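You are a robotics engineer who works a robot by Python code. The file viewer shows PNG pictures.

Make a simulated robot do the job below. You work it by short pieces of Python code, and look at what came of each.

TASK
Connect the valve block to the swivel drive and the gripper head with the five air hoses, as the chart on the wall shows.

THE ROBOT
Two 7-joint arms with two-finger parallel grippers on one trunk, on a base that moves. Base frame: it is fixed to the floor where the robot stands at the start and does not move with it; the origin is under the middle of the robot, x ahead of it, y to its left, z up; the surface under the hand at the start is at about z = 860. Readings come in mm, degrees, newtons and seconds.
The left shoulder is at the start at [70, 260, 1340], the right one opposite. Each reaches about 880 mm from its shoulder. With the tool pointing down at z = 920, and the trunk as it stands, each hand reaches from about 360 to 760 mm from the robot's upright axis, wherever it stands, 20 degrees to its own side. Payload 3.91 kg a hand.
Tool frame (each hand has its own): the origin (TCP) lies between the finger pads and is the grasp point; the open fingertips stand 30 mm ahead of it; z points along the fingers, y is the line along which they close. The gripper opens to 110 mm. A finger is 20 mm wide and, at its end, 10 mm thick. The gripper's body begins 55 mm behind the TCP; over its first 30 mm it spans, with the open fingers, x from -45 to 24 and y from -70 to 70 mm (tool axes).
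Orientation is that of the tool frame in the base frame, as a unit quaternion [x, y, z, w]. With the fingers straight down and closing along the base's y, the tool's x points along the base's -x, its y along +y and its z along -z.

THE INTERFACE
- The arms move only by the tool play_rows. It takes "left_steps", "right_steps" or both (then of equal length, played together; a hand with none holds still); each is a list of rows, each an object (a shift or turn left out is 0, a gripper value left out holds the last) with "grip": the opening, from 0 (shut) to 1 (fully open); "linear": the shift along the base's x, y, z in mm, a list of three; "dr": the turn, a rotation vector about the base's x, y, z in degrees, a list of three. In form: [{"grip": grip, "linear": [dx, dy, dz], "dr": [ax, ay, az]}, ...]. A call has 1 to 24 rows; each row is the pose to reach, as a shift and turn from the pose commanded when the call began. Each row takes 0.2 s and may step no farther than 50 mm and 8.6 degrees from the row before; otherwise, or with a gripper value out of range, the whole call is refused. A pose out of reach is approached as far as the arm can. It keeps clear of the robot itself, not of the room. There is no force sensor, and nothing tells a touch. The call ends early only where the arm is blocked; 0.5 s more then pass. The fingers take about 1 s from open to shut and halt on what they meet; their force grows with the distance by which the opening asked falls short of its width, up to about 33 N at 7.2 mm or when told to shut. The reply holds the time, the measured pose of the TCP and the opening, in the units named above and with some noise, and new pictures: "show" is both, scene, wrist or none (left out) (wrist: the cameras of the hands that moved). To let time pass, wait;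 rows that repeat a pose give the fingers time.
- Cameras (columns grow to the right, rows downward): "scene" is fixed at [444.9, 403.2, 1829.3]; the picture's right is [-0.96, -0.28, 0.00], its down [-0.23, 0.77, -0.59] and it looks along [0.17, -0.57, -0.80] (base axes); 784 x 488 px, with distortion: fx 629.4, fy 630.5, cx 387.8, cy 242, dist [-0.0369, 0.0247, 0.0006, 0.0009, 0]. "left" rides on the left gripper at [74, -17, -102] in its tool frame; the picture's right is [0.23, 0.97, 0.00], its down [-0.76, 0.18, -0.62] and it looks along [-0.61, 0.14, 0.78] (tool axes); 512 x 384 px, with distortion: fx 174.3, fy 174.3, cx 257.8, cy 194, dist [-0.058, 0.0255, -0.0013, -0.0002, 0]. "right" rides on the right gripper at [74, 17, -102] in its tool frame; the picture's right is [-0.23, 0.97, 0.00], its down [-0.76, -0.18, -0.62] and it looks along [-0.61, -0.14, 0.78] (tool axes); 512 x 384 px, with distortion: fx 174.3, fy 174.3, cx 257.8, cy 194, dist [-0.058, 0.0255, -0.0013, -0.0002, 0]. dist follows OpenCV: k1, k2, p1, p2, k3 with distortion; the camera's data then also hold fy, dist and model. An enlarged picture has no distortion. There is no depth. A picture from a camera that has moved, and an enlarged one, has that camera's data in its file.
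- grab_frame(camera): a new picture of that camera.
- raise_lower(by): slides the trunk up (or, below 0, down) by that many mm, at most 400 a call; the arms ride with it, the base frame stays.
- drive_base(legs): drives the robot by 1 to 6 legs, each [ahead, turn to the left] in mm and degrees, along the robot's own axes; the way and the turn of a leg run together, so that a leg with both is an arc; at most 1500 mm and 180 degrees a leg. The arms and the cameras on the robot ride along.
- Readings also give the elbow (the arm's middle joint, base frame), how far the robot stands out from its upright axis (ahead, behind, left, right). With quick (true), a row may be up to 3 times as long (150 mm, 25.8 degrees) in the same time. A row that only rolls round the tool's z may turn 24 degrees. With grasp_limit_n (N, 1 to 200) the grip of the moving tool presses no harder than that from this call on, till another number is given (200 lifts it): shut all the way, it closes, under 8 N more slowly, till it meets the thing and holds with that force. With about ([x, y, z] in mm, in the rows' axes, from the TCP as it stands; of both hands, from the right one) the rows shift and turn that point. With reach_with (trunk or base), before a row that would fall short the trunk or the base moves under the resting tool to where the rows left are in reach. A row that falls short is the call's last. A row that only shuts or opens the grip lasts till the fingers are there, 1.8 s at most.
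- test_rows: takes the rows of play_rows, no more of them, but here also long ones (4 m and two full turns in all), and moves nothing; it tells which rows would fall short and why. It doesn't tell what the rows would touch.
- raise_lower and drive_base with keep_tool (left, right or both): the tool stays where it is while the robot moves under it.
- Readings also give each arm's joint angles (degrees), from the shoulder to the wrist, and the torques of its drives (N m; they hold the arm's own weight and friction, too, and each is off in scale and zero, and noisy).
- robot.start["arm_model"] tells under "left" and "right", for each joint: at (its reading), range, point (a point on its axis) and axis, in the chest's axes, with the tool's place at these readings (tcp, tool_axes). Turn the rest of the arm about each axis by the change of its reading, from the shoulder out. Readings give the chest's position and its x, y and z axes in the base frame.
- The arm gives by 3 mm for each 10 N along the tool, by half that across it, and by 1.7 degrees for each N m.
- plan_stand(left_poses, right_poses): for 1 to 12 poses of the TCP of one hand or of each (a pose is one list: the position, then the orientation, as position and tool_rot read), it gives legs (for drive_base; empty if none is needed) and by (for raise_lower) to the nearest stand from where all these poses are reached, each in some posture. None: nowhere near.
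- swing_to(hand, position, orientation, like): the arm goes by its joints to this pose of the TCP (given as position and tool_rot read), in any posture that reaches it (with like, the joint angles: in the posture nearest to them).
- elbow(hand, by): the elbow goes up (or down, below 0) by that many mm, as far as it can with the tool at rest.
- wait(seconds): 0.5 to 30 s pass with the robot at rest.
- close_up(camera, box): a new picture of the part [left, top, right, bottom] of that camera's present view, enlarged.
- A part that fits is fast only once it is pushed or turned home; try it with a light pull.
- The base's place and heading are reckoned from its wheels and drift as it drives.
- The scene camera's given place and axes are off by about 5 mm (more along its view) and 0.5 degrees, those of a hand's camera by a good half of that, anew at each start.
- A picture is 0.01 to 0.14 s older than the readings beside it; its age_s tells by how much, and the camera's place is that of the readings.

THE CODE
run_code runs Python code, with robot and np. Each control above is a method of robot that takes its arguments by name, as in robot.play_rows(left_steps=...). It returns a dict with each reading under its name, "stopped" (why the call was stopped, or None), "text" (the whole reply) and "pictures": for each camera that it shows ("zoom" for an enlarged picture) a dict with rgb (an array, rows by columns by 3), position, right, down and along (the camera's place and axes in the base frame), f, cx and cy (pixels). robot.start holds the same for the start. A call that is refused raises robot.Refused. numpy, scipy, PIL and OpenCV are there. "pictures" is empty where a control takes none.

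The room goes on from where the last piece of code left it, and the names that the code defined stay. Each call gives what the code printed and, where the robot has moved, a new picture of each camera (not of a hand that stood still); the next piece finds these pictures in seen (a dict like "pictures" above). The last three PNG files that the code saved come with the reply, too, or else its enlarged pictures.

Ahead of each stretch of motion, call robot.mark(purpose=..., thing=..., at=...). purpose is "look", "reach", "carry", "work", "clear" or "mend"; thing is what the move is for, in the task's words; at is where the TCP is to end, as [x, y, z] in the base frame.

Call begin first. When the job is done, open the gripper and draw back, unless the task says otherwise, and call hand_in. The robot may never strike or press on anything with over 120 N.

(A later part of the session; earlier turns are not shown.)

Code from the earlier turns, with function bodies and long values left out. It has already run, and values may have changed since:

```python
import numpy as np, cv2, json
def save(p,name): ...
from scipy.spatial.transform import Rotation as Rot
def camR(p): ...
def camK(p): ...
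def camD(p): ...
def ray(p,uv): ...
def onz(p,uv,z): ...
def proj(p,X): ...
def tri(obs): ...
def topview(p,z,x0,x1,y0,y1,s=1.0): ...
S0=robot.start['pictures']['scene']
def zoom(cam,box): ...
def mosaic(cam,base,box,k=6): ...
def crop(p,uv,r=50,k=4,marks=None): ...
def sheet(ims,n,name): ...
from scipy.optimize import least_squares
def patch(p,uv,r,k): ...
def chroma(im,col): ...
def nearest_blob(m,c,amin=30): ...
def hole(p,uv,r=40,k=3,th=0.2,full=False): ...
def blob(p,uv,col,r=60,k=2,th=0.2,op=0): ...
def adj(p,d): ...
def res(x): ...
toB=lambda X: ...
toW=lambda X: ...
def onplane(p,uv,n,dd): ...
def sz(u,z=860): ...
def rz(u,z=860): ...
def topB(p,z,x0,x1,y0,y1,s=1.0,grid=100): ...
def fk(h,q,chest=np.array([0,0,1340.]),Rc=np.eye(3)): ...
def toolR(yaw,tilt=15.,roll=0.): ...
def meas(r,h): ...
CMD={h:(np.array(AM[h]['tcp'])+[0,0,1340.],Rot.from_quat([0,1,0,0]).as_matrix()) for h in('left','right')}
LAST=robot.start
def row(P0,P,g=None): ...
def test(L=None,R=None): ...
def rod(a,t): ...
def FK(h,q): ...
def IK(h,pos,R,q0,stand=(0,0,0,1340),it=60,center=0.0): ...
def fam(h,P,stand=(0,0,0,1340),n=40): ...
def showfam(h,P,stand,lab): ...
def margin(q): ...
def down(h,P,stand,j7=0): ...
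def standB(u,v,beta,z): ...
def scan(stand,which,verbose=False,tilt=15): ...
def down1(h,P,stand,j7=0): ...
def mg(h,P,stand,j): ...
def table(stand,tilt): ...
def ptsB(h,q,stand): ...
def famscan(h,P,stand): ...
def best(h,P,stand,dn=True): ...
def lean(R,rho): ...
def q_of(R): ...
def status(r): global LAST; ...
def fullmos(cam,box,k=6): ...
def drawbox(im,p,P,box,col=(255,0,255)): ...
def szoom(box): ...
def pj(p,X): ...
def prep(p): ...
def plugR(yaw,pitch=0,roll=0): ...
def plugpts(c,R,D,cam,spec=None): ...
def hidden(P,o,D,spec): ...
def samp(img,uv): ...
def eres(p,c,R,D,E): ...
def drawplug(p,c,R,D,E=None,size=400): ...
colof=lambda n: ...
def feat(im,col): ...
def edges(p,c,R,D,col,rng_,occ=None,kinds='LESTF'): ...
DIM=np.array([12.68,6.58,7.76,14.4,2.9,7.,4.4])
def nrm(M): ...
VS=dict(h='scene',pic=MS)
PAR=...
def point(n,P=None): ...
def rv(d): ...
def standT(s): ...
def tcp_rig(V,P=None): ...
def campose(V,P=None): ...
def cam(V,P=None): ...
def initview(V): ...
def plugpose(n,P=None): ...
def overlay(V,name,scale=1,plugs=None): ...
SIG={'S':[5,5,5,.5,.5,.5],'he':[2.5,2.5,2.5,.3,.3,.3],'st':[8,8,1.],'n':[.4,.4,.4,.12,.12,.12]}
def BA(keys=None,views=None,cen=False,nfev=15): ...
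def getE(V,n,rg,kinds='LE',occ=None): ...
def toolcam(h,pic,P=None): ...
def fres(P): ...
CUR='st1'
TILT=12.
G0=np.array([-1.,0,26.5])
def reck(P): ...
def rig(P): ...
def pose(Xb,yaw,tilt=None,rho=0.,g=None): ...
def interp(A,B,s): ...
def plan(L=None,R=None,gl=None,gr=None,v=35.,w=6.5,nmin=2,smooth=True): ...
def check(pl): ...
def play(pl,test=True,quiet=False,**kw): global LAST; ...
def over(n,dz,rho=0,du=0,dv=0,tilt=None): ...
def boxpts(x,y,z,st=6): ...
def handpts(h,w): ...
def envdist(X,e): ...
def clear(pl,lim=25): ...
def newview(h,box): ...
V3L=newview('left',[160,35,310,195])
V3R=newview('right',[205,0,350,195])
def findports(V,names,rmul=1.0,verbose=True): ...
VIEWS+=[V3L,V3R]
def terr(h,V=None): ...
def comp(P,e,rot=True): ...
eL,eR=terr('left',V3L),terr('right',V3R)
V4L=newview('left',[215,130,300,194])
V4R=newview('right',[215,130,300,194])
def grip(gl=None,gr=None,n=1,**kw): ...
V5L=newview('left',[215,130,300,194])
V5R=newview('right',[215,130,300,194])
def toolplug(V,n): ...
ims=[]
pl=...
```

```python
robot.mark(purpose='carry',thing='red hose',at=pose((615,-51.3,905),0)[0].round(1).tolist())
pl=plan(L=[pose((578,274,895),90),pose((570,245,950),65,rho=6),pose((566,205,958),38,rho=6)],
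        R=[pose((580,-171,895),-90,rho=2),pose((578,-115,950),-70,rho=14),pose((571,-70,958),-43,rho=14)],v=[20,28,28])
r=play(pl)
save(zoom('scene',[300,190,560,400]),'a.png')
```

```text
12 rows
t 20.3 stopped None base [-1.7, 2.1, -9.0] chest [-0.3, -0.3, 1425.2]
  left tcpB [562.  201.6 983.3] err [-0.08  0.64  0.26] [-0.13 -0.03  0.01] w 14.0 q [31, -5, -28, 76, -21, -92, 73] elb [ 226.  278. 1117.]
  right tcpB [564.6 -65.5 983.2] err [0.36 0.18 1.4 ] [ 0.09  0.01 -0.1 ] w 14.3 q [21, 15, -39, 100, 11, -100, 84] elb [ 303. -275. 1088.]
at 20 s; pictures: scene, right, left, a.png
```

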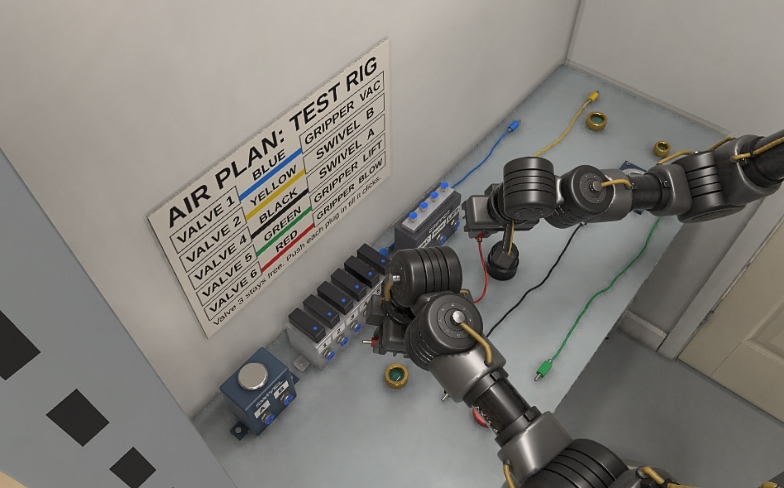

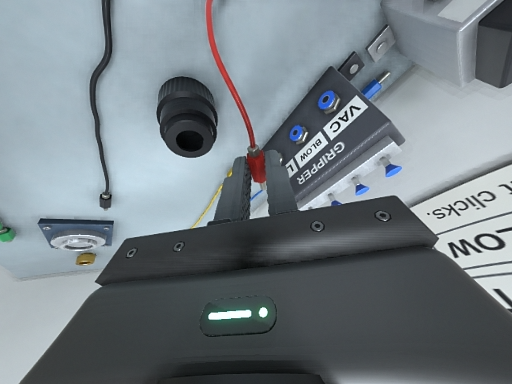

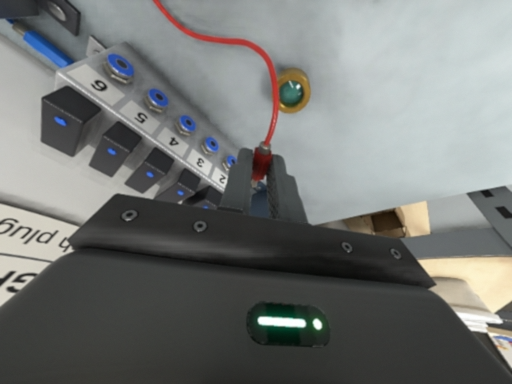

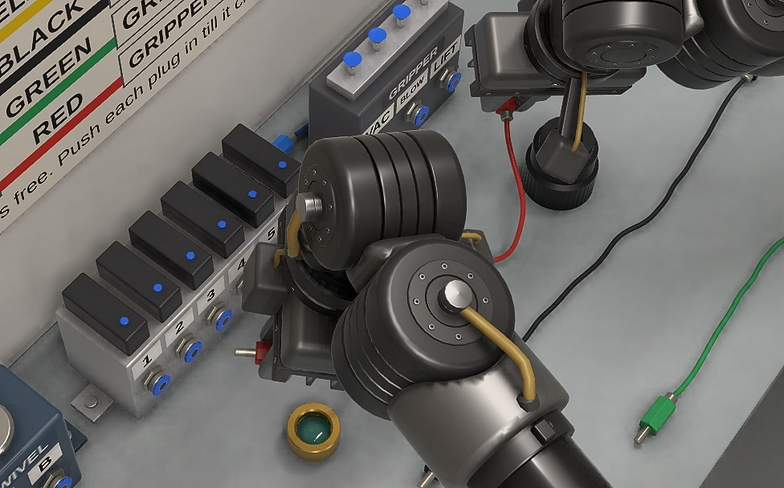

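```python
def finddots(V,names):
    c=cam(V)
    for n in names:
        X=point(n);dep=(X-c['position'])@c['R'][:,2];u=pj(c,X);ppm=c['f']/dep;H,W=c['rgb'].shape[:2]
        if dep<20 or not(30<u[0]<W-30 and 30<u[1]<H-30): continue
        o=blob(V['pic'],u,'blue',int(12*ppm),2)
        if o is not None and np.linalg.norm(o-u)<4*ppm: V['pts'][n]=o
V6L=newview('left',[45,45,300,205]);V6R=newview('right',[225,75,410,205])
findports(V6L,['v6','v5','v4','v3']);findports(V6R,['VAC','BLOW']);finddots(V6L,['d6','d5','d4','d3'])
VIEWS+=[V6L,V6R];V6L['sp']=V6R['sp']=.8
SIG['n']=[.7,.7,.7,.12,.12,.12]
BA();print(BA.info)
for k in('he_left','he_right','st1','port','zp','n%d'%V6L['id'],'n%d'%V6R['id']): print(k,PAR[k],BA.sd[k])
def scenecam(z):
    q=prep(z);q['position'],q['R']=campose(VS);return q
def szat(X,k=6):
    c=dict(S0);c['position'],R=campose(VS);c['right'],c['down'],c['along']=R.T;u=proj(c,X)[0]
    return scenecam(zoom('scene',[u[0]-392/k,u[1]-244/k,u[0]+392/k,u[1]+244/k]))
HOLD={'left':toolplug(V4L,'redL'),'right':toolplug(V4R,'redR')}
ims=[];SZ={}
for V in(V6L,V6R):
    h=V['h'];g,Rg=HOLD[h];g=g*[1,0,1];p,R=tcp_rig(V);SZ[h]=szat(p+R@g)
    ims+=[drawplug(cam(V),p+R@g,R@Rg,DIM,size=700),drawplug(SZ[h],p+R@g,R@Rg,DIM,size=700)]
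sheet(ims,2,'a.png')
```

```text
v6 off [ 1.07 -0.86] r 4.18 rms 0.05 
   v5 off [ 1.11 -0.91] r 4.20 rms 0.05 
   v4 off [ 1.14 -0.95] r 4.17 rms 0.06 
   v3 off [ 1.21 -1.03] r 4.37 rms 0.05 
   VAC off [0.26 0.2 ] r 4.09 rms 0.06 
   BLOW off [0.27 0.11] r 4.08 rms 0.06 
[(0, 'scene', [0.25, 0.15, 0.17, 0.32, 0.3, 0.46, 0.17, 0.16]), (1, 'left', [0.2, 0.14, 0.19, 0.13, 0.2, 0.45, 0.18]), (2, 'right', [0.35, 0.18, 0.33, 0.22, 0.26, 0.38, 0.11, 0.13, 0.12]), (3, 'left', [0.35, 0.18]), (4, 'right', [0.2, 0.15, 0.21, 0.19, 0.23, 0.16, 0.16, 0.11, 0.17, 0.1]), (5, 'right', [0.72, 0.15]), (6, 'left', [0.78, 0.45]), (7, 'right', [0.12, 0.3, 0.33]), (12, 'left', [0.15]), (13, 'right', [0.13])]
he_left [-6.5  -0.01  2.26 -0.01  0.07  0.22] [0.32 0.28 0.52 0.09 0.08 0.06]
he_right [-3.14 -1.34 -0.19 -0.25 -0.05 -0.34] [0.32 0.25 0.51 0.07 0.08 0.06]
st1 [-3.64  1.99 -0.07] [0.42 0.62 0.06]
port [904.76  33.03 349.06  40.   -51.41  44.05] [0.61 0.03 0.19 0.12 0.19 0.09]
zp [866.44] [0.61]
n12 [-0.27 -0.77  0.59  0.01 -0.03 -0.05] [0.42 0.4  0.38 0.09 0.1  0.1 ]
n13 [-0.06  0.11 -0.19 -0.    0.01  0.02] [0.44 0.46 0.49 0.11 0.11 0.11]
at 20 s; pictures: a.png
```

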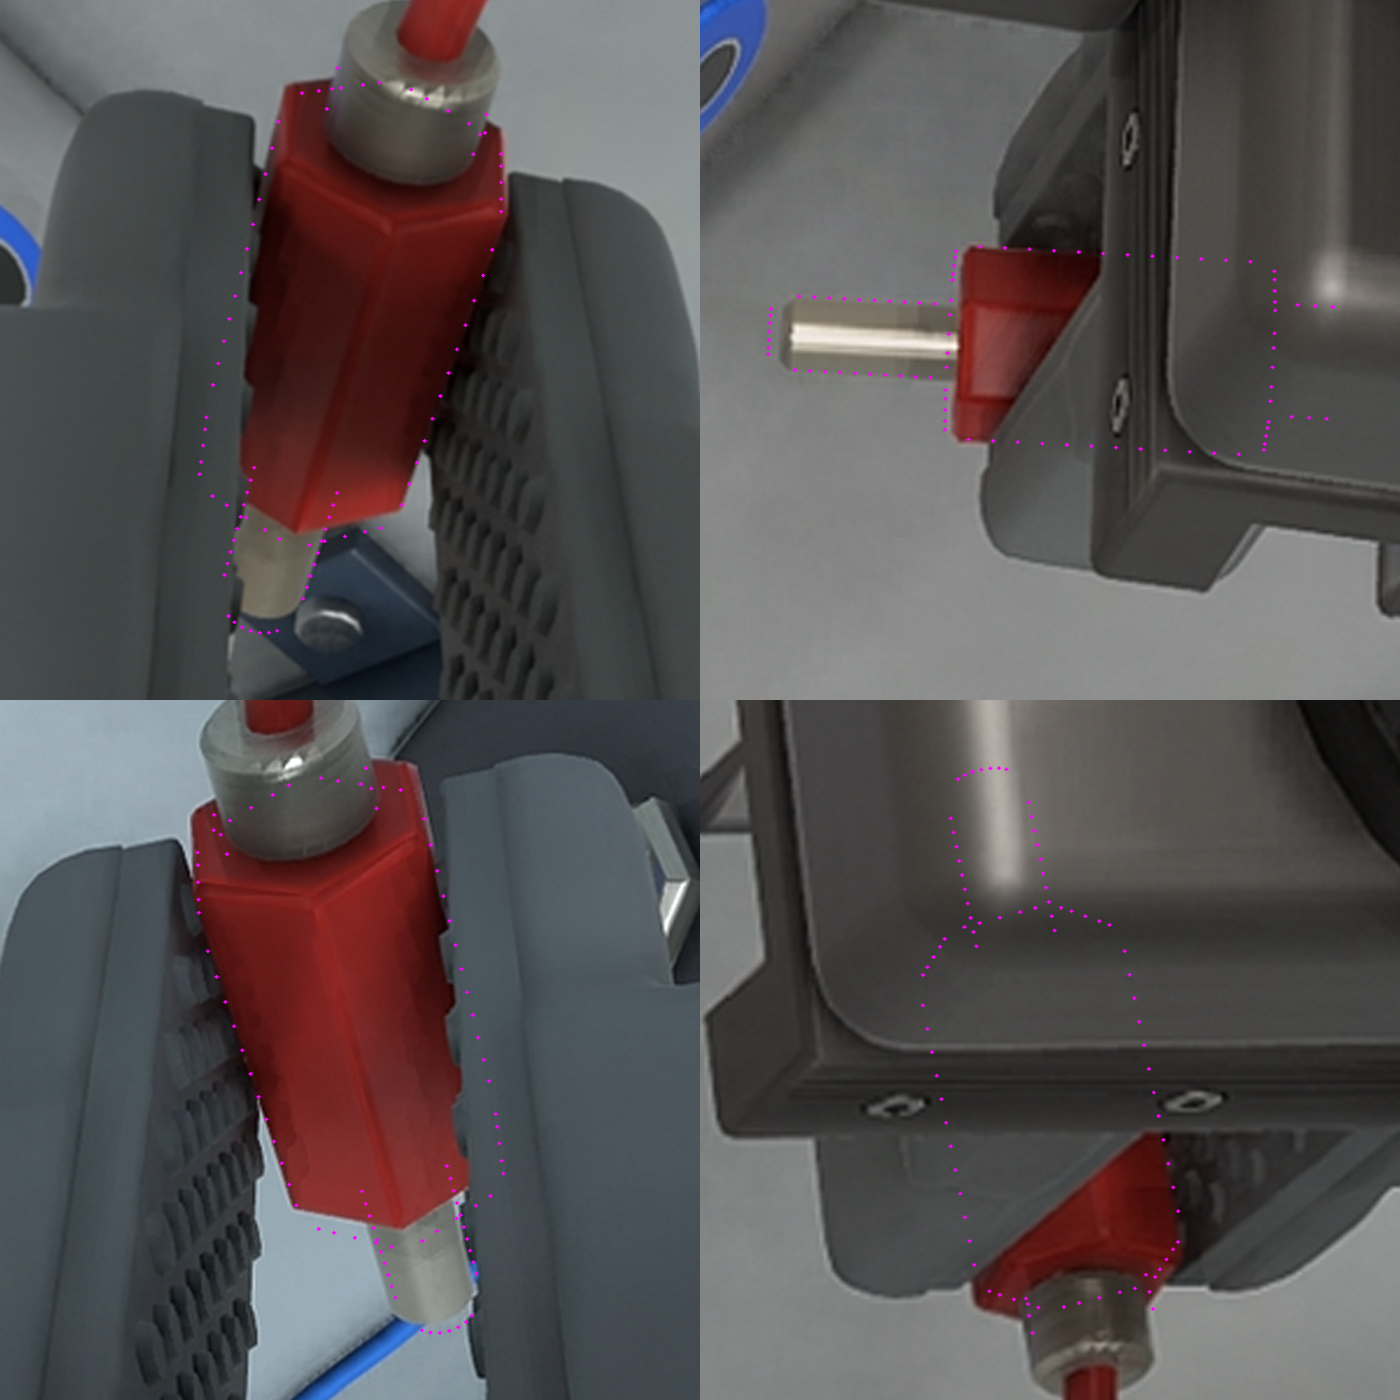

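```python
DIM=np.array([12.75,6.95,7.9,14.25,3.0,7.,4.4])
def tooloccl(o,w=14.,m=0.5):
    boxes=[((-10.5-m,10.5+m),(w/2-m,w/2+11),(-55,30+m)),((-10.5-m,10.5+m),(-w/2-11,-w/2+m),(-55,30+m)),((-13,13),(w/2-m,w/2+16),(-55,5)),((-13,13),(-w/2-16,-w/2+m),(-55,5)),((-26,26),(-57,57),(-115,-54)),((-46,-24),(-21,21),(-105,-60))]
    def f(X):
        d=o-X;hid=np.zeros(len(X),bool)
        for b in boxes:
            b=np.array(b,float);t0=(b[:,0]-X)/d;t1=(b[:,1]-X)/d
            lo=np.minimum(t0,t1).max(1);hi=np.maximum(t0,t1).min(1);L=np.linalg.norm(d,axis=1)
            hid|=(hi>np.maximum(lo,0)+1.0/L)&(lo<1)
        return hid
    return f
RG0=toolR(0,TILT).T@plugR(0)
def holdR(a): return RG0@Rot.from_euler('ZYX',[a[1],-a[0],a[2]],degrees=True).as_matrix()   # a: pitch up, yaw left, roll
def intool(c,P):
    q=dict(c);q['position']=P[1].T@(c['position']-P[0]);q['R']=P[1].T@c['R'];return q
def inner(c,g,Rg,col,rg,occ):
    """inner edges: top ridge, top edges of the rear face, rear rim of the ferrule"""
    a,w,hc,ls,rs,lf,rf=DIM;P=[];T=[]
    for t in np.linspace(-.8,.8,10): P.append([t*a,0,hc]);T.append([1,0,0])
    P=np.array(P,float);T=np.array(T,float);X=g+P@Rg.T;uv=pj(c,X);t=pj(c,X+.1*T@Rg.T)-uv;t/=np.linalg.norm(t,axis=1)[:,None];n=np.c_[-t[:,1],t[:,0]]
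    ks=np.arange(-rg,rg+.01,.25);prof=sum(samp(c['img'],uv[:,None]+ks[None,:,None]*n[:,None]+j*t[:,None]) for j in(-2,-1,0,1,2))/5
    return P,uv,n,prof
def fithold(cams,col,x0,sig=(2,.25,1.0,2.,.7,1.5),rgs=(14,7,4),show=None,x_prior=None):
    x=np.array(x0,float);xp=np.array(x0 if x_prior is None else x_prior,float)
    for rg in rgs:
        ES=[]
        for c in cams:
            k=c['f']/((x[:3]-c['position'])@c['R'][:,2])/7
            E=edges(c,x[:3],holdR(x[3:]),DIM,col,max(2.5,round(rg*k)),tooloccl(c['position']),'LE' if rg>10 else 'LEST')
            ES.append((c,E,plugpts(x[:3],holdR(x[3:]),DIM,c['position'],E[0])[4] if len(E[0]) else np.zeros((0,3))))
        f=lambda x:np.concatenate([((pj(c,x[:3]+Pl@holdR(x[3:]).T)-E[1])*E[2]).sum(1)/1.2 for c,E,Pl in ES]+[(x-xp)/sig])
        s=least_squares(f,x,loss='soft_l1');x=s.x
    sd=np.sqrt(np.diag(np.linalg.inv(s.jac.T@s.jac)))
    print('hold',x,'sd',sd,'n',len(s.fun),'med',np.median(abs(s.fun)).round(2),'tip',x[:3]+holdR(x[3:])[:,0]*27)
    if show is not None: show+=[drawplug(c,x[:3],holdR(x[3:]),DIM,E,size=700) for c,E,_ in ES]
    return x
ims=[];HX={}
for V in(V6L,V6R):
    h=V['h'];P=tcp_rig(V);HX[h]=fithold([intool(cam(V),P),intool(SZ[h],P)],'red',[-.5,.3,27,0,0,0],sig=(2,1,2,2.,1,2),show=ims)
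sheet(ims,2,'a.png')
```

```text
hold [ 0.03 -0.22 26.91 -0.95  0.54 -1.75] sd [0.08 0.06 0.2  0.61 0.18 1.68] n 58 med 0.3 tip [-26.28   0.04  32.96]
hold [-1.74  0.15 27.91  1.8  -1.14 -0.31] sd [0.23 0.1  0.47 0.55 0.23 1.2 ] n 37 med 0.2 tip [-28.31  -0.39  32.69]
at 20 s; pictures: a.png
```

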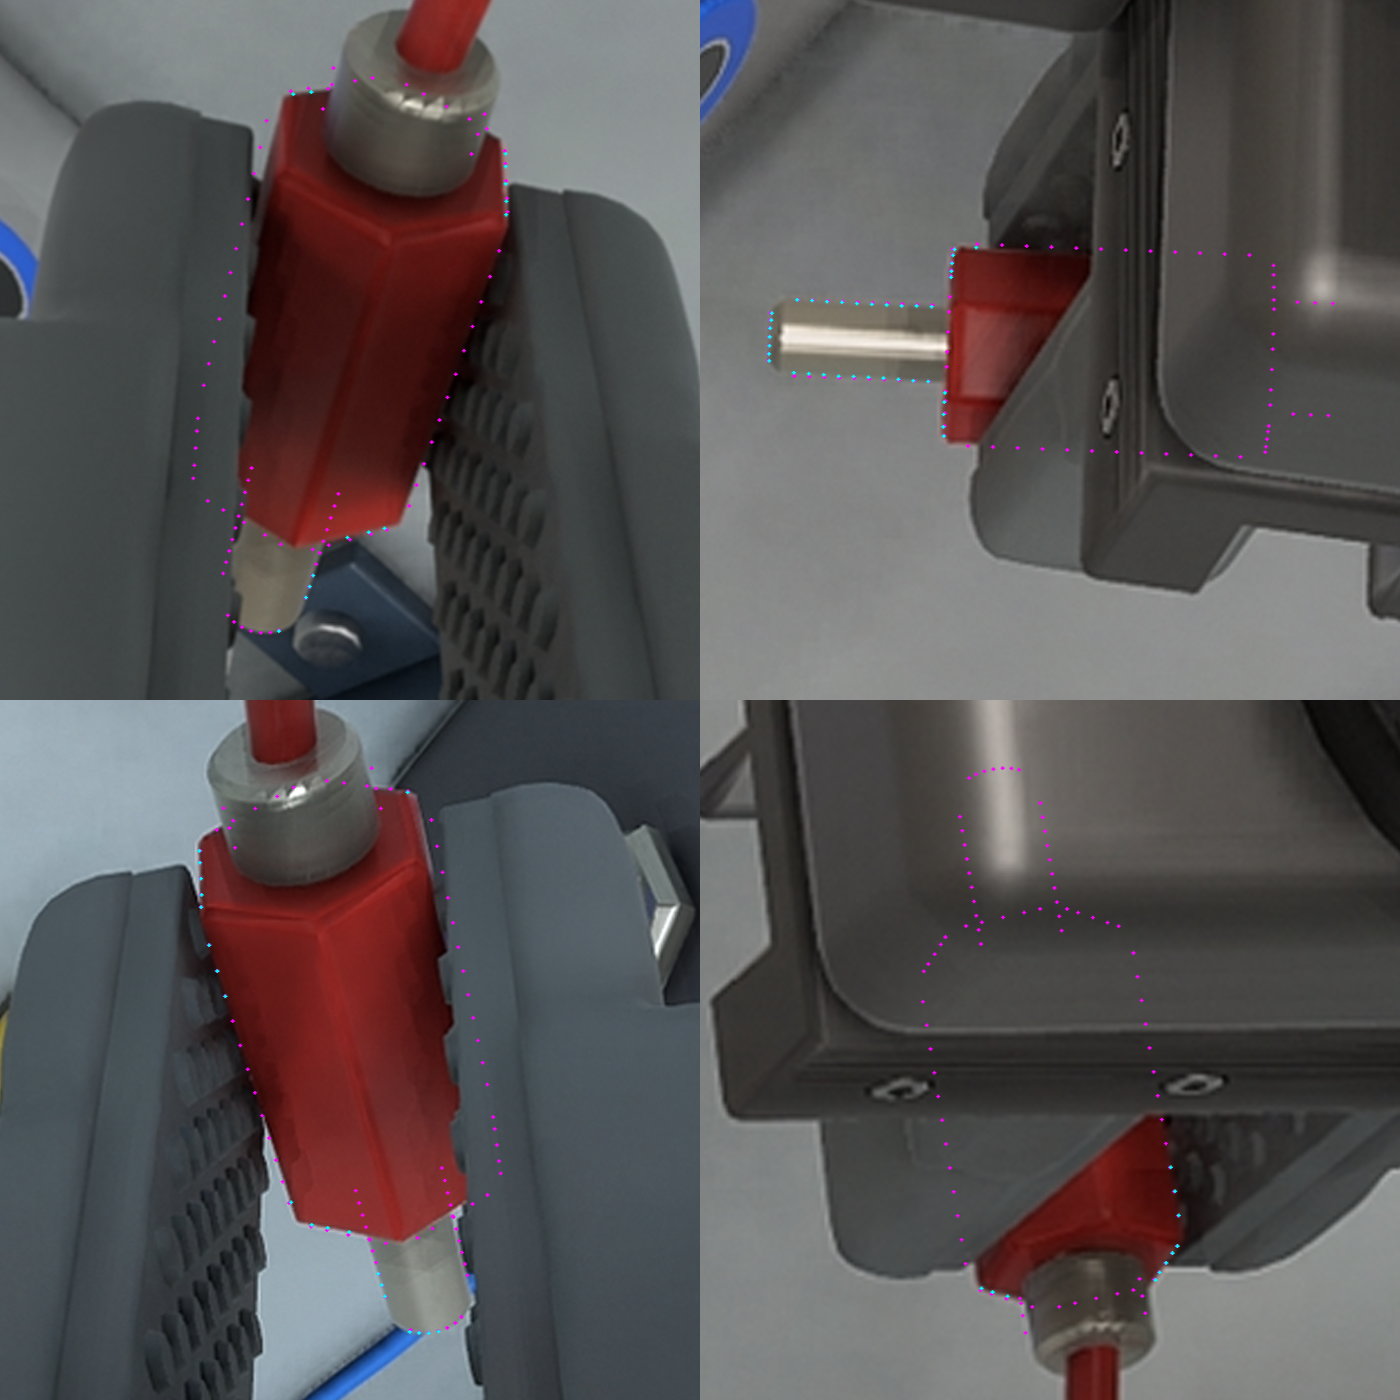

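```python
def tipof(h): return HX[h][:3]+holdR(HX[h][3:])[:,0]*27
def tpose(h,port,gap,dz=0,dv=0,kp=.5):
    X=toB(point(port))+[-gap,dv,dz];R=plugR(0)@holdR(HX[h][3:]*[kp,0,0]).T
    return reck((toW(X)-R@tipof(h),R))
robot.mark(purpose='carry',thing='red hose',at=tpose('right','BLOW',-14)[0].round(1).tolist())
pl=plan(L=[pose((570,175,945),15,rho=2),pose((578,155,930),0)],R=[pose((578,-55,930),-12,rho=4),tpose('right','BLOW',6)],v=[25,15])
clear(pl,15);r=play(pl)
def locate(h,ports,box=None,dots=()):
    V=newview(h,box or[95,115,420,215]);V['sp']=.5
    findports(V,ports);finddots(V,dots);BA(['n%d'%V['id']],[V]);print('  fit',BA.info,PAR['n%d'%V['id']],BA.sd['n%d'%V['id']][:3]);return V
def tiperr(V,port):
    p,R=tcp_rig(V);h=V['h'];e=toB(p+R@tipof(h)-point(port));ax=toB(R@holdR(HX[h][3:])[:,0])
    print(' ',h,port,'tip - port',e,'yaw %.1f pitch %.1f'%(np.degrees(np.arctan2(ax[1],ax[0])),np.degrees(np.arcsin(ax[2]))));return e
V7R=locate('right',['VAC','BLOW','LIFT','v6']);tiperr(V7R,'BLOW');overlay(V7R,'a.png',.8,[])
```

```text
clearance {'hands': (49.9, 0)}
9 rows
t 22.6 stopped None base [-1.7, 2.1, -9.0] chest [1.2, 0.1, 1424.8]
  left tcpB [575.4 156.2 955.3] err [-0.08  0.91 -0.41] [-0.21 -0.23  0.05] w 14.0 q [36, -10, -23, 60, -40, -84, 51] elb [ 257.  257. 1142.]
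  right tcpB [593.4 -50.5 932.3] err [0.59 0.18 0.91] [0.01 0.09 0.1 ] w 14.3 q [20, 0, -11, 84, -8, -93, 34] elb [ 283. -192. 1080.]
   VAC off [0.62 0.38] r 4.12 rms 0.06 
   v6 off [1.02 0.17] r 4.15 rms 0.06 
  fit [(14, 'right', [0.2])] [ 0.03 -0.56 -0.63  0.02  0.   -0.09] [0.26 0.16 0.26]
  right BLOW tip - port [-5.21 -0.31  0.22] yaw -1.1 pitch 0.8
at 23 s; pictures: scene, right, left, a.png
```

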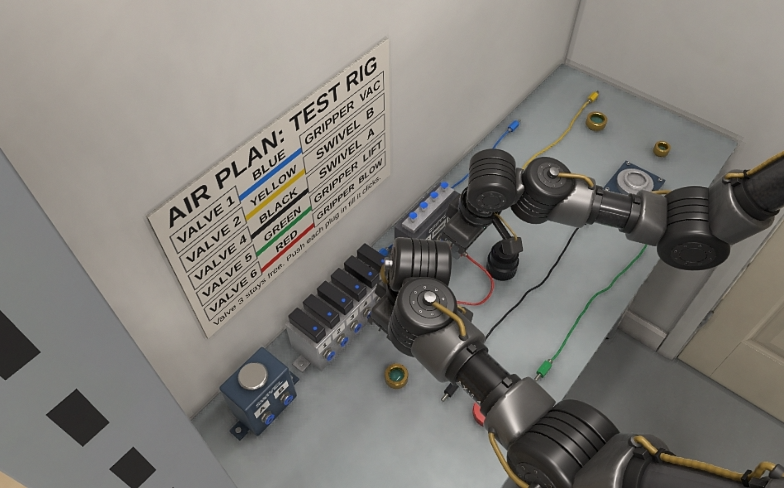

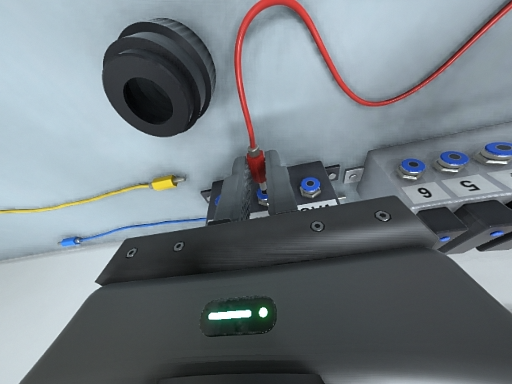

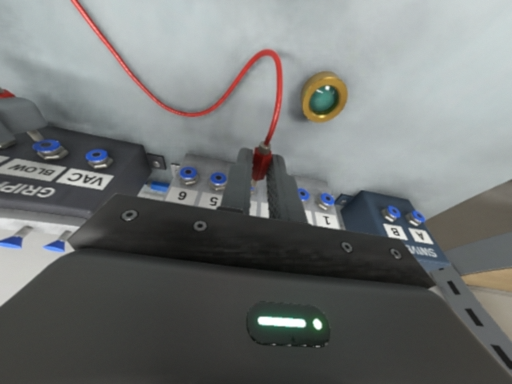

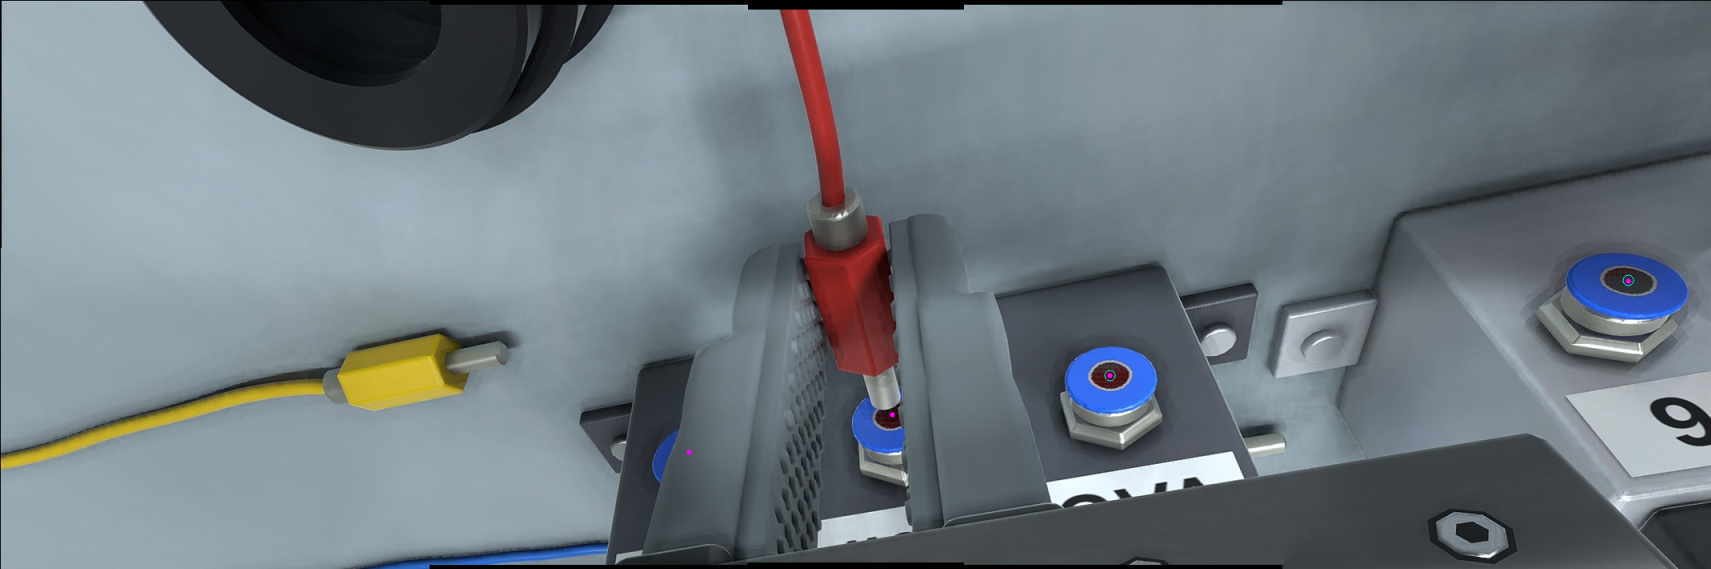

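```python
V7L=locate('left',['BLOW','VAC','v6','v5','v2','v1','B'],[0,80,420,225])
p,R=tcp_rig(V7R);c=cam(V7L)
ims=[drawplug(c,p+R@HX['right'][:3],R@holdR(HX['right'][3:]),DIM,size=800)]
ims.append(drawplug(cam(V7R),p+R@HX['right'][:3],R@holdR(HX['right'][3:]),DIM,size=800))
sheet(ims,2,'a.png')
```

```text
BLOW off [ 0.2  -0.63] r 4.23 rms 0.06 
   VAC off [ 0.34 -0.62] r 4.19 rms 0.06 
   v6 off [ 0.59 -0.7 ] r 4.19 rms 0.06 
   v5 off [ 0.71 -0.72] r 4.20 rms 0.06 
   v2 off [ 0.93 -0.77] r 4.17 rms 0.06 
   v1 off [ 0.98 -0.77] r 4.17 rms 0.06 
   B off [ 1.25 -0.95] r 4.20 rms 0.06 
  fit [(15, 'left', [0.2])] [ 0.   -0.86  0.4   0.04 -0.04  0.01] [0.11 0.08 0.13]
at 23 s; pictures: a.png
```

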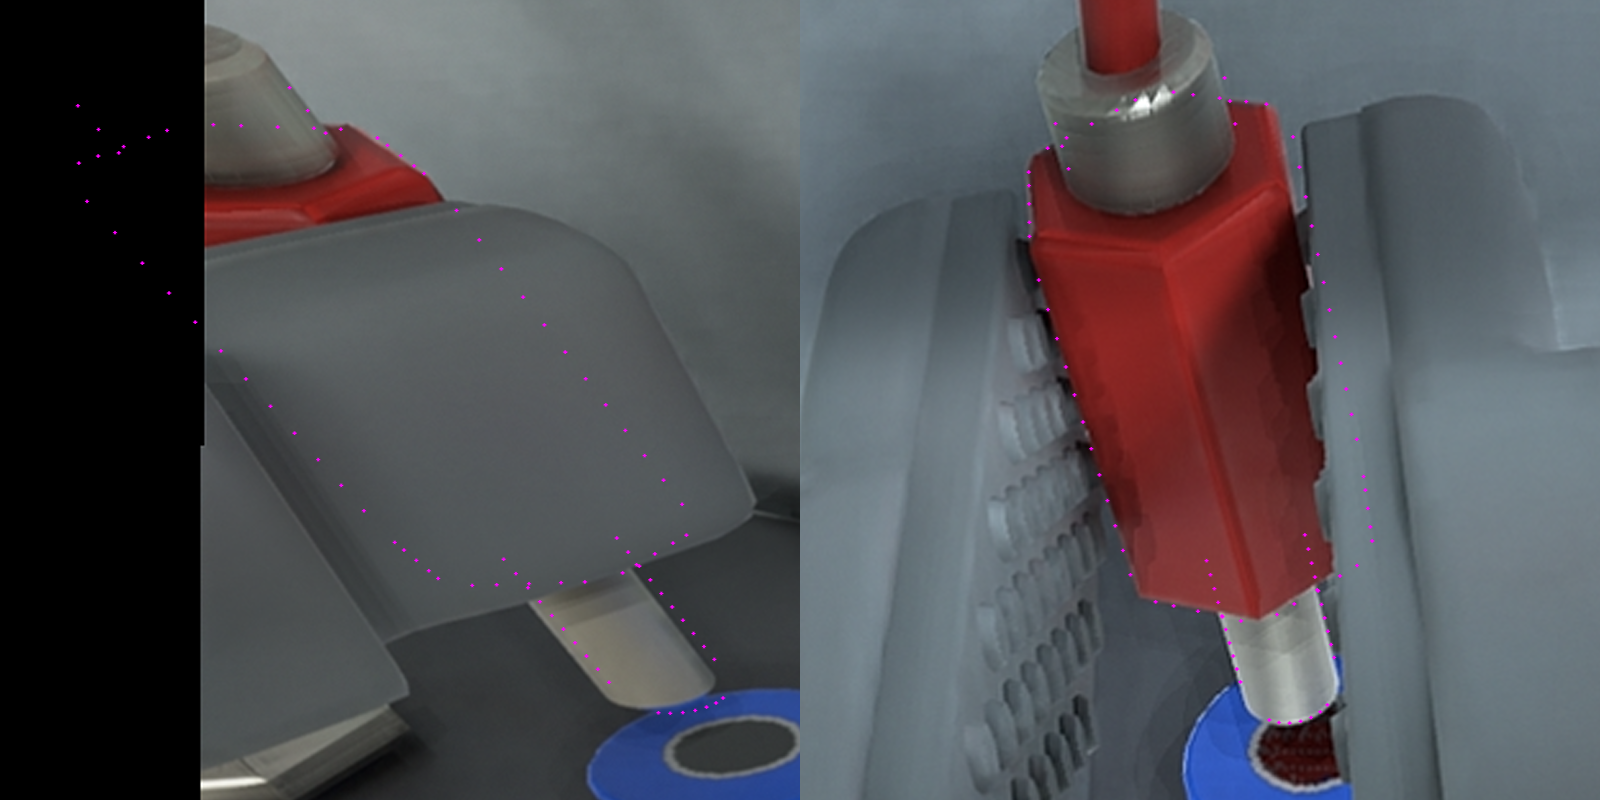

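```python
P=tcp_rig(V7R);ims=[]
HX['right']=fithold([intool(cam(V7R),P),intool(cam(V7L),P)],'red',[-1.2,0,27.2,0.5,-.3,0],sig=(2,1,2,2.,1,2),rgs=(11,8,5,4),show=ims)
sheet(ims,2,'a.png');tiperr(V7R,'BLOW')
```

```text
hold [-1.03  0.33 27.08  1.89 -1.75 -0.26] sd [0.09 0.06 0.1  0.21 0.21 0.97] n 51 med 0.31 tip [-27.59  -0.49  31.82]
  right BLOW tip - port [-6.08 -0.41  0.94] yaw -1.7 pitch 0.9
at 23 s; pictures: a.png
```

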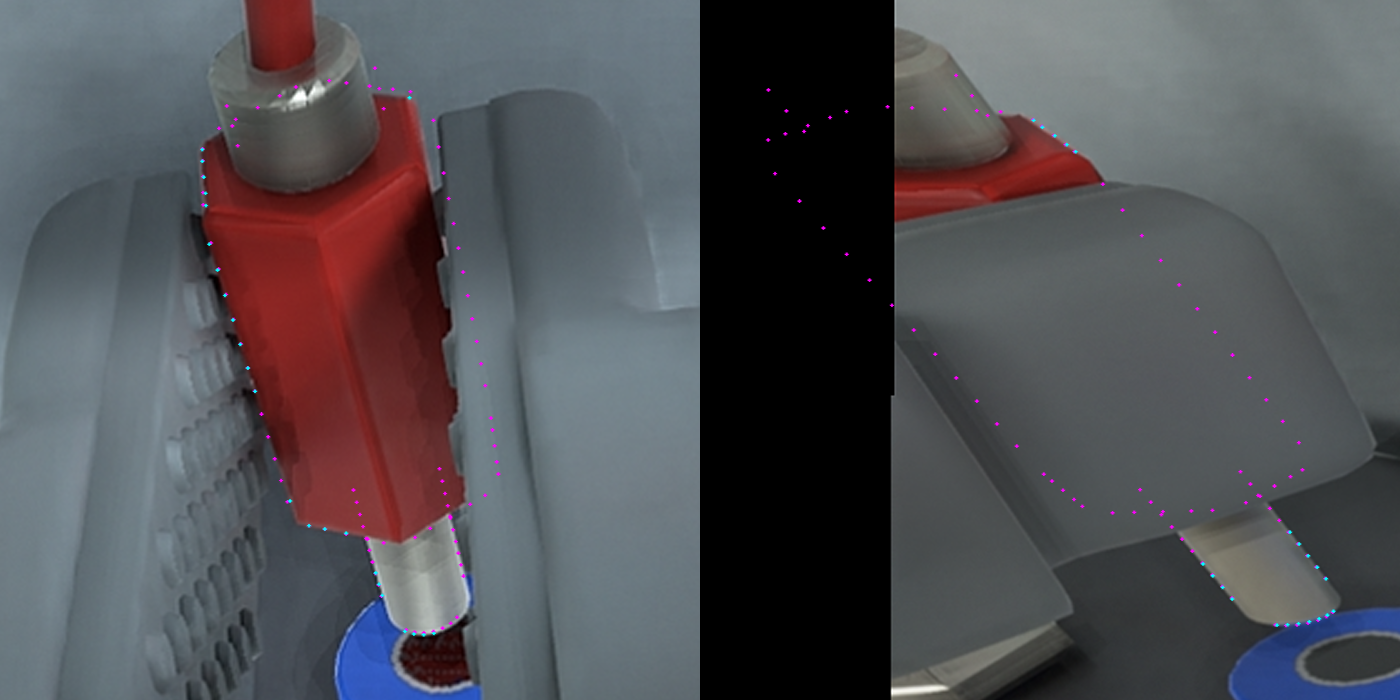

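```python
def shifted(h,d,P=None):
    P=P or CMD[h];t,Rz=standT(PAR[CUR]);return P[0]+Rz.T@toW(np.array(d,float)),P[1]
def rows(h,ds,g=None): return {h:[(shifted(h,d),g) for d in ds]}
robot.mark(purpose='work',thing='red hose plug into gripper BLOW',at=tpose('right','BLOW',-14)[0].round(1).tolist())
r=play(rows('right',[(1.5,.4,-.9),(3.5,.4,-.9),(5.2,.4,-.9)]),test=False)
def look(h,port,ports,other=None,box=None):
    V=locate(h,ports,box);e=tiperr(V,port);p,R=tcp_rig(V);V['e']=e
    print('  tool - command',toB(reck((p,R))[0]-CMD[h][0]))
    ims=[drawplug(cam(V),p+R@HX[h][:3],R@holdR(HX[h][3:]),DIM,size=700)]
    if other:
        X=point(port)-toW([8,0,0]);c=dict(other['base']);c['position'],Rc=campose(other);c['right'],c['down'],c['along']=Rc.T;u=proj(c,X)[0]
        l=np.clip(u[0]-43,0,426);t=np.clip(u[1]-32,0,320);z=prep(zoom(other['h'],[l,t,l+86,t+64]));z['position'],z['R']=campose(other);V['oz']=z
        ims.append(drawplug(z,p+R@HX[h][:3],R@holdR(HX[h][3:]),DIM,size=700))
    sheet(ims,len(ims),'a.png');return V
V=look('right','BLOW',['VAC','v6','v5'],V7L,[225,135,470,210])
```

```text
3 rows
t 23.5 stopped None base [-1.7, 2.1, -9.0] chest [1.1, -0.3, 1424.8]
  left tcpB [575.3 155.9 955.4] err [-0.18  0.64 -0.31] [-0.11 -0.21  0.17] w 14.0 q [36, -10, -23, 61, -40, -84, 51] elb [ 255.  254. 1140.]
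  right tcpB [597.5 -50.1 930.8] err [-0.55  0.2   0.31] [-0.09  0.07 -0.03] w 14.3 q [20, 0, -11, 82, -8, -92, 34] elb [ 290. -191. 1083.]
   VAC off [ 0.99 -0.17] r 4.14 rms 0.06 
   v6 off [ 1.95 -0.49] r 4.18 rms 0.06 
   v5 off [ 2.38 -0.58] r 4.17 rms 0.06 
  fit [(16, 'right', [0.16])] [ 0.42 -0.95 -0.62  0.02 -0.01 -0.17] [0.27 0.15 0.27]
  right BLOW tip - port [-1.49 -0.35 -0.52] yaw -1.9 pitch 0.9
  tool - command [ 0.21 -0.51 -0.31]
at 24 s; pictures: scene, right, a.png
```

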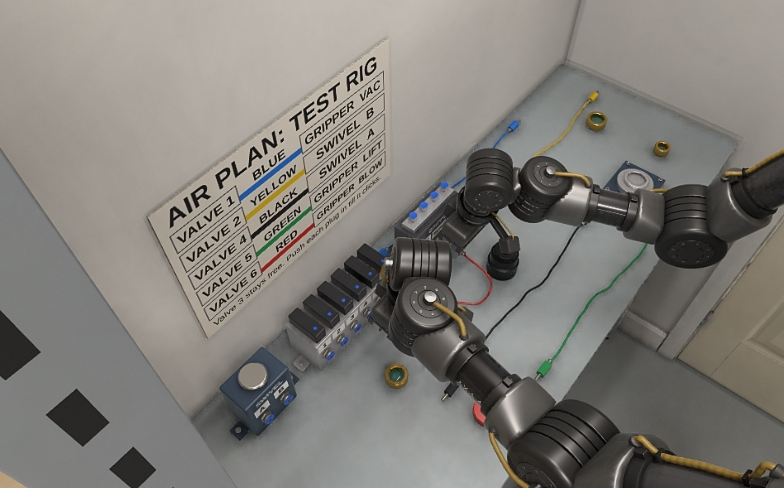

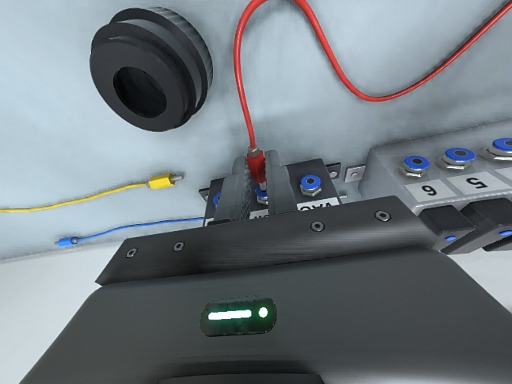

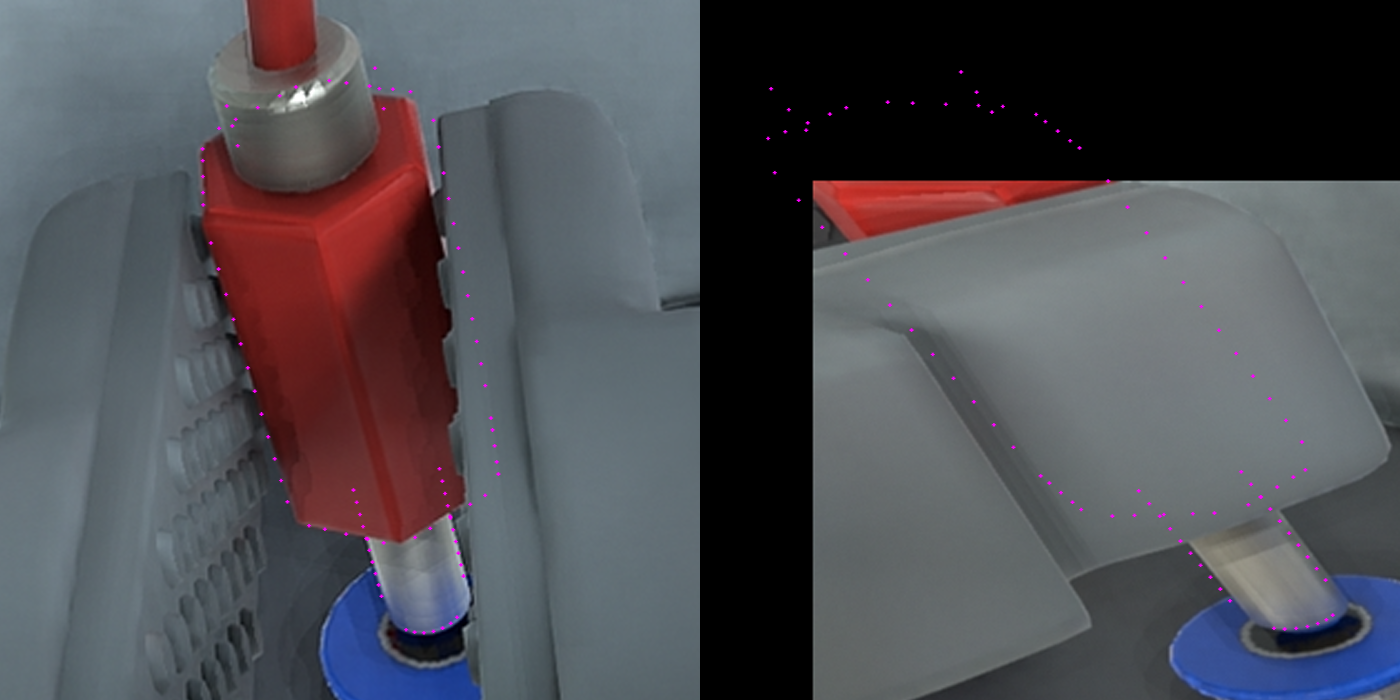

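```python
r=play(rows('right',[(1,.35,.5),(3,.35,.5),(5.5,.35,.5),(8,.35,.5),(10,.35,.5)]),test=False)
V=look('right','BLOW',['VAC','v6','v5'],V7L,[225,135,470,210])
```

```text
5 rows
t 24.9 stopped None base [-1.7, 2.1, -9.0] chest [0.2, 0.1, 1425.3]
  left tcpB [575.  155.8 955.7] err [-0.46  0.53 -0.01] [-0.11 -0.21  0.17] w 14.0 q [36, -10, -23, 61, -40, -84, 51] elb [ 255.  254. 1140.]
  right tcpB [605.9 -49.8 931.8] err [-2.1   0.18  0.81] [-0.1   0.3  -0.37] w 14.3 q [22, 0, -11, 80, -8, -92, 33] elb [ 297. -189. 1088.]
   VAC off [1.01 0.08] r 4.14 rms 0.06 
   v6 off [1.53 0.28] r 4.16 rms 0.06 
   v5 off [1.62 0.37] r 4.15 rms 0.06 
  fit [(17, 'right', [0.26])] [ 0.26 -1.03 -0.64 -0.09  0.04  0.02] [0.25 0.13 0.26]
  right BLOW tip - port [ 6.73 -0.3   0.32] yaw -2.1 pitch 0.7
  tool - command [-1.46 -0.67  0.17]
at 25 s; pictures: scene, right, a.png
```

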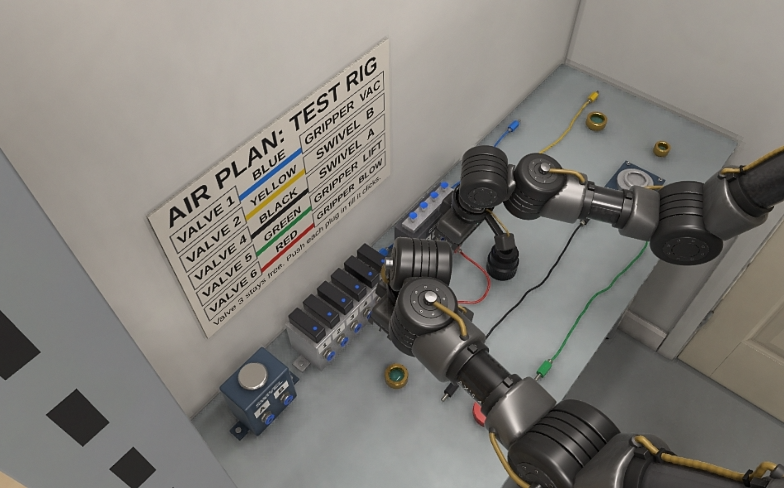

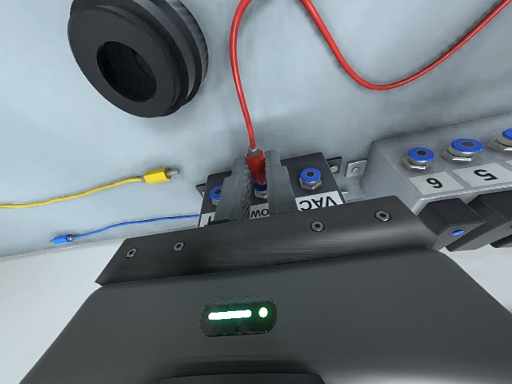

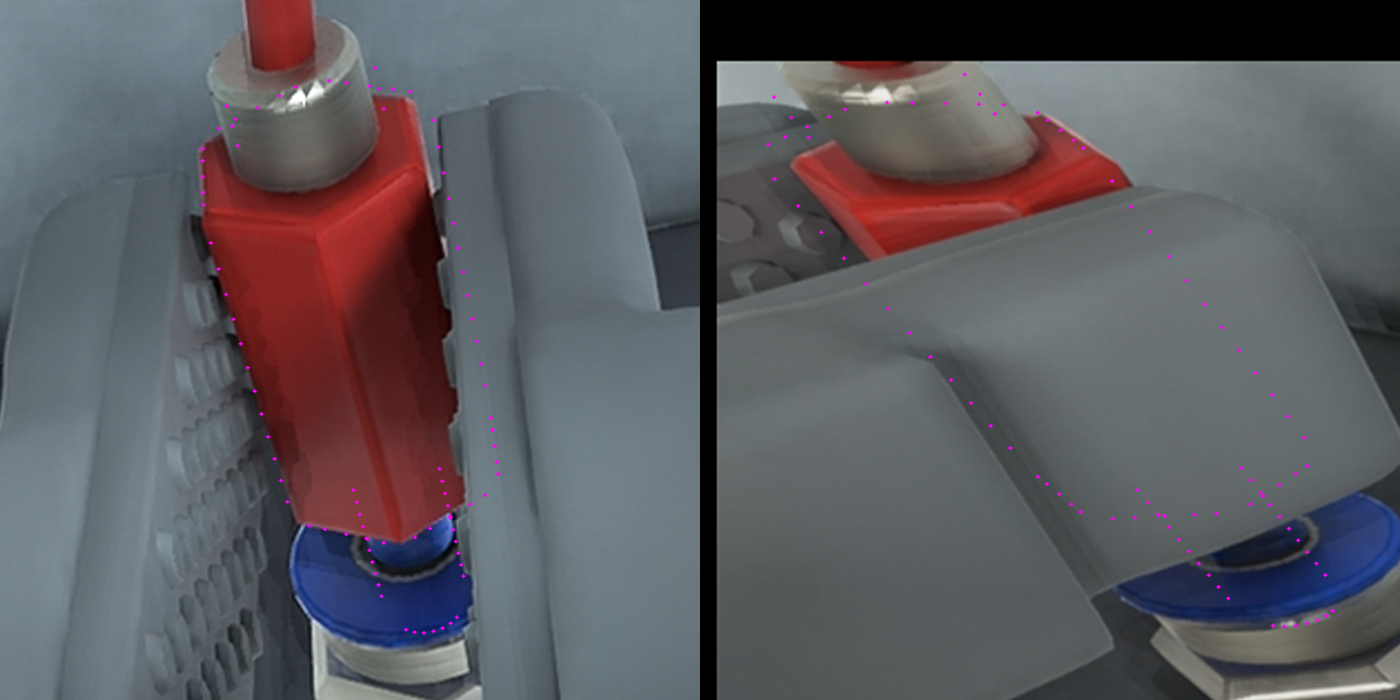

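```python
def force(h,r,r0):
    P,A,T=FK(h,r[h+'_joint angles']);J=np.vstack([np.cross(A,P[7]+T@G0-P[:7]).T/1000]);dt=np.array(r[h+'_joint torques'])-np.array(r0[h+'_joint torques'])
    F=np.linalg.lstsq(J.T,dt,rcond=None)[0];Rc=np.array(r['chest axes']).T;return toB(Rc@F).round(1)
r0=V7R['read'];print(force('right',LAST,r0))
r=play(rows('right',[(2,0,0),(4,0,0),(6,0,0),(8,0,0)]),test=False);print('force',force('right',r,r0))
V=look('right','BLOW',['VAC','v6','v5'],V7L,[225,135,470,210])
```

```text
[ 8.   2.4 -2.2]
4 rows
t 25.8 stopped None base [-1.8, 2.1, -9.0] chest [-1.8, 0.1, 1425.4]
  left tcpB [573.4 154.4 956.4] err [-2.02 -0.9   0.69] [-0.11 -0.21  0.17] w 14.0 q [36, -10, -23, 61, -40, -84, 51] elb [ 255.  254. 1140.]
  right tcpB [609.6 -49.7 931.9] err [-6.43  0.22  0.91] [-0.37  0.96 -0.26] w 14.3 q [23, 0, -10, 78, -8, -92, 33] elb [ 298. -187. 1092.]
force [17.5  3.7 -3.4]
   VAC off [0.87 0.39] r 4.12 rms 0.06 
   v6 off [1.01 0.27] r 4.15 rms 0.06 
   v5 off [1.02 0.25] r 4.14 rms 0.06 
  fit [(18, 'right', [0.2])] [-0.31 -0.81 -0.44  0.02 -0.   -0.03] [0.24 0.12 0.25]
  right BLOW tip - port [ 9.49 -0.31  0.25] yaw -2.0 pitch 0.0
  tool - command [-6.39 -0.65  0.47]
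at 26 s; pictures: scene, a.png
```

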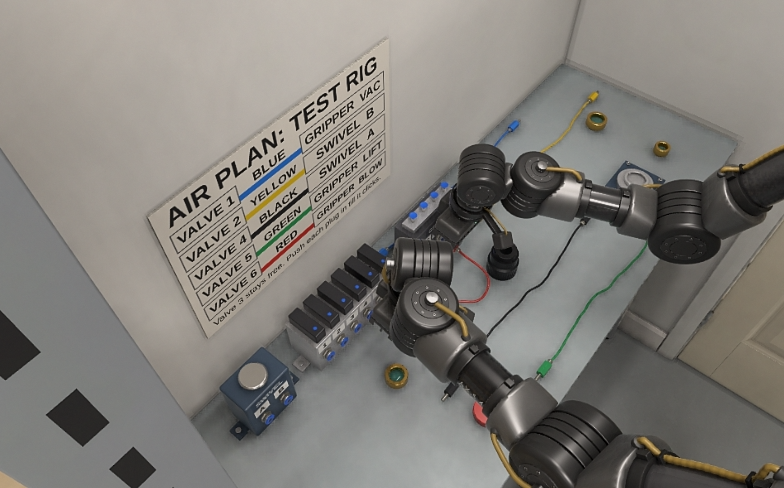

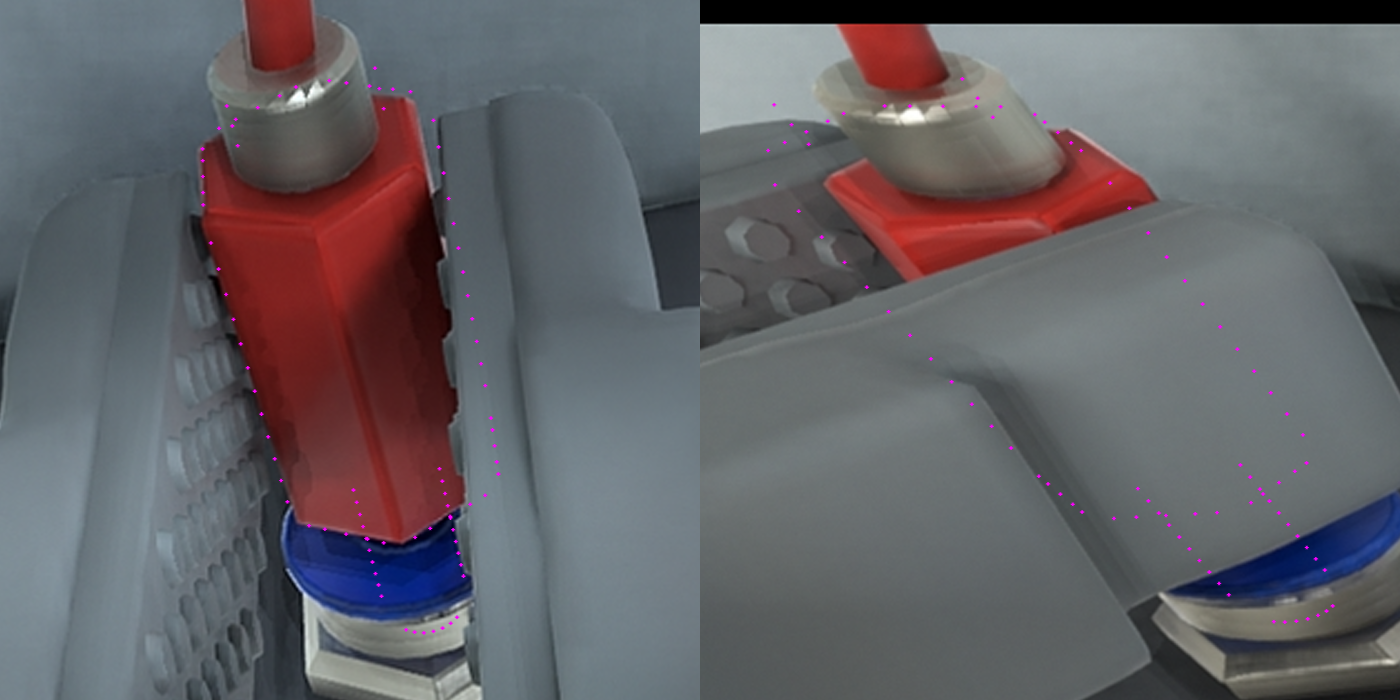

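```python
r=play(rows('right',[(2,0,0),(4,0,0)]),test=False);print('force',force('right',r,r0))
V=look('right','BLOW',['VAC','v6','v5'],V7L,[225,135,470,210])
```

```text
2 rows
t 26.4 stopped None base [-1.7, 2.1, -9.0] chest [-1.9, 0.1, 1425.4]
  left tcpB [573.4 154.4 956.5] err [-2.02 -0.9   0.79] [-0.11 -0.21  0.17] w 14.0 q [36, -10, -23, 61, -40, -84, 51] elb [ 255.  254. 1140.]
  right tcpB [612.6 -49.9 930.9] err [-7.39 -0.01 -0.09] [-0.39  1.07 -0.26] w 14.3 q [24, 0, -10, 78, -8, -92, 32] elb [ 302. -185. 1091.]
force [18.9  3.5 -2.7]
   VAC off [ 0.88 -1.64] r 4.16 rms 0.06 
   v6 off [ 1.73 -1.72] r 4.19 rms 0.06 
   v5 off [ 1.99 -1.74] r 4.18 rms 0.06 
  fit [(19, 'right', [0.18])] [ 0.55 -0.96  0.63  0.03 -0.03 -0.01] [0.23 0.11 0.26]
  right BLOW tip - port [13.34 -0.34  0.26] yaw -2.0 pitch -0.0
  tool - command [-6.51 -0.68  0.54]
at 26 s; pictures: scene, right, a.png
```

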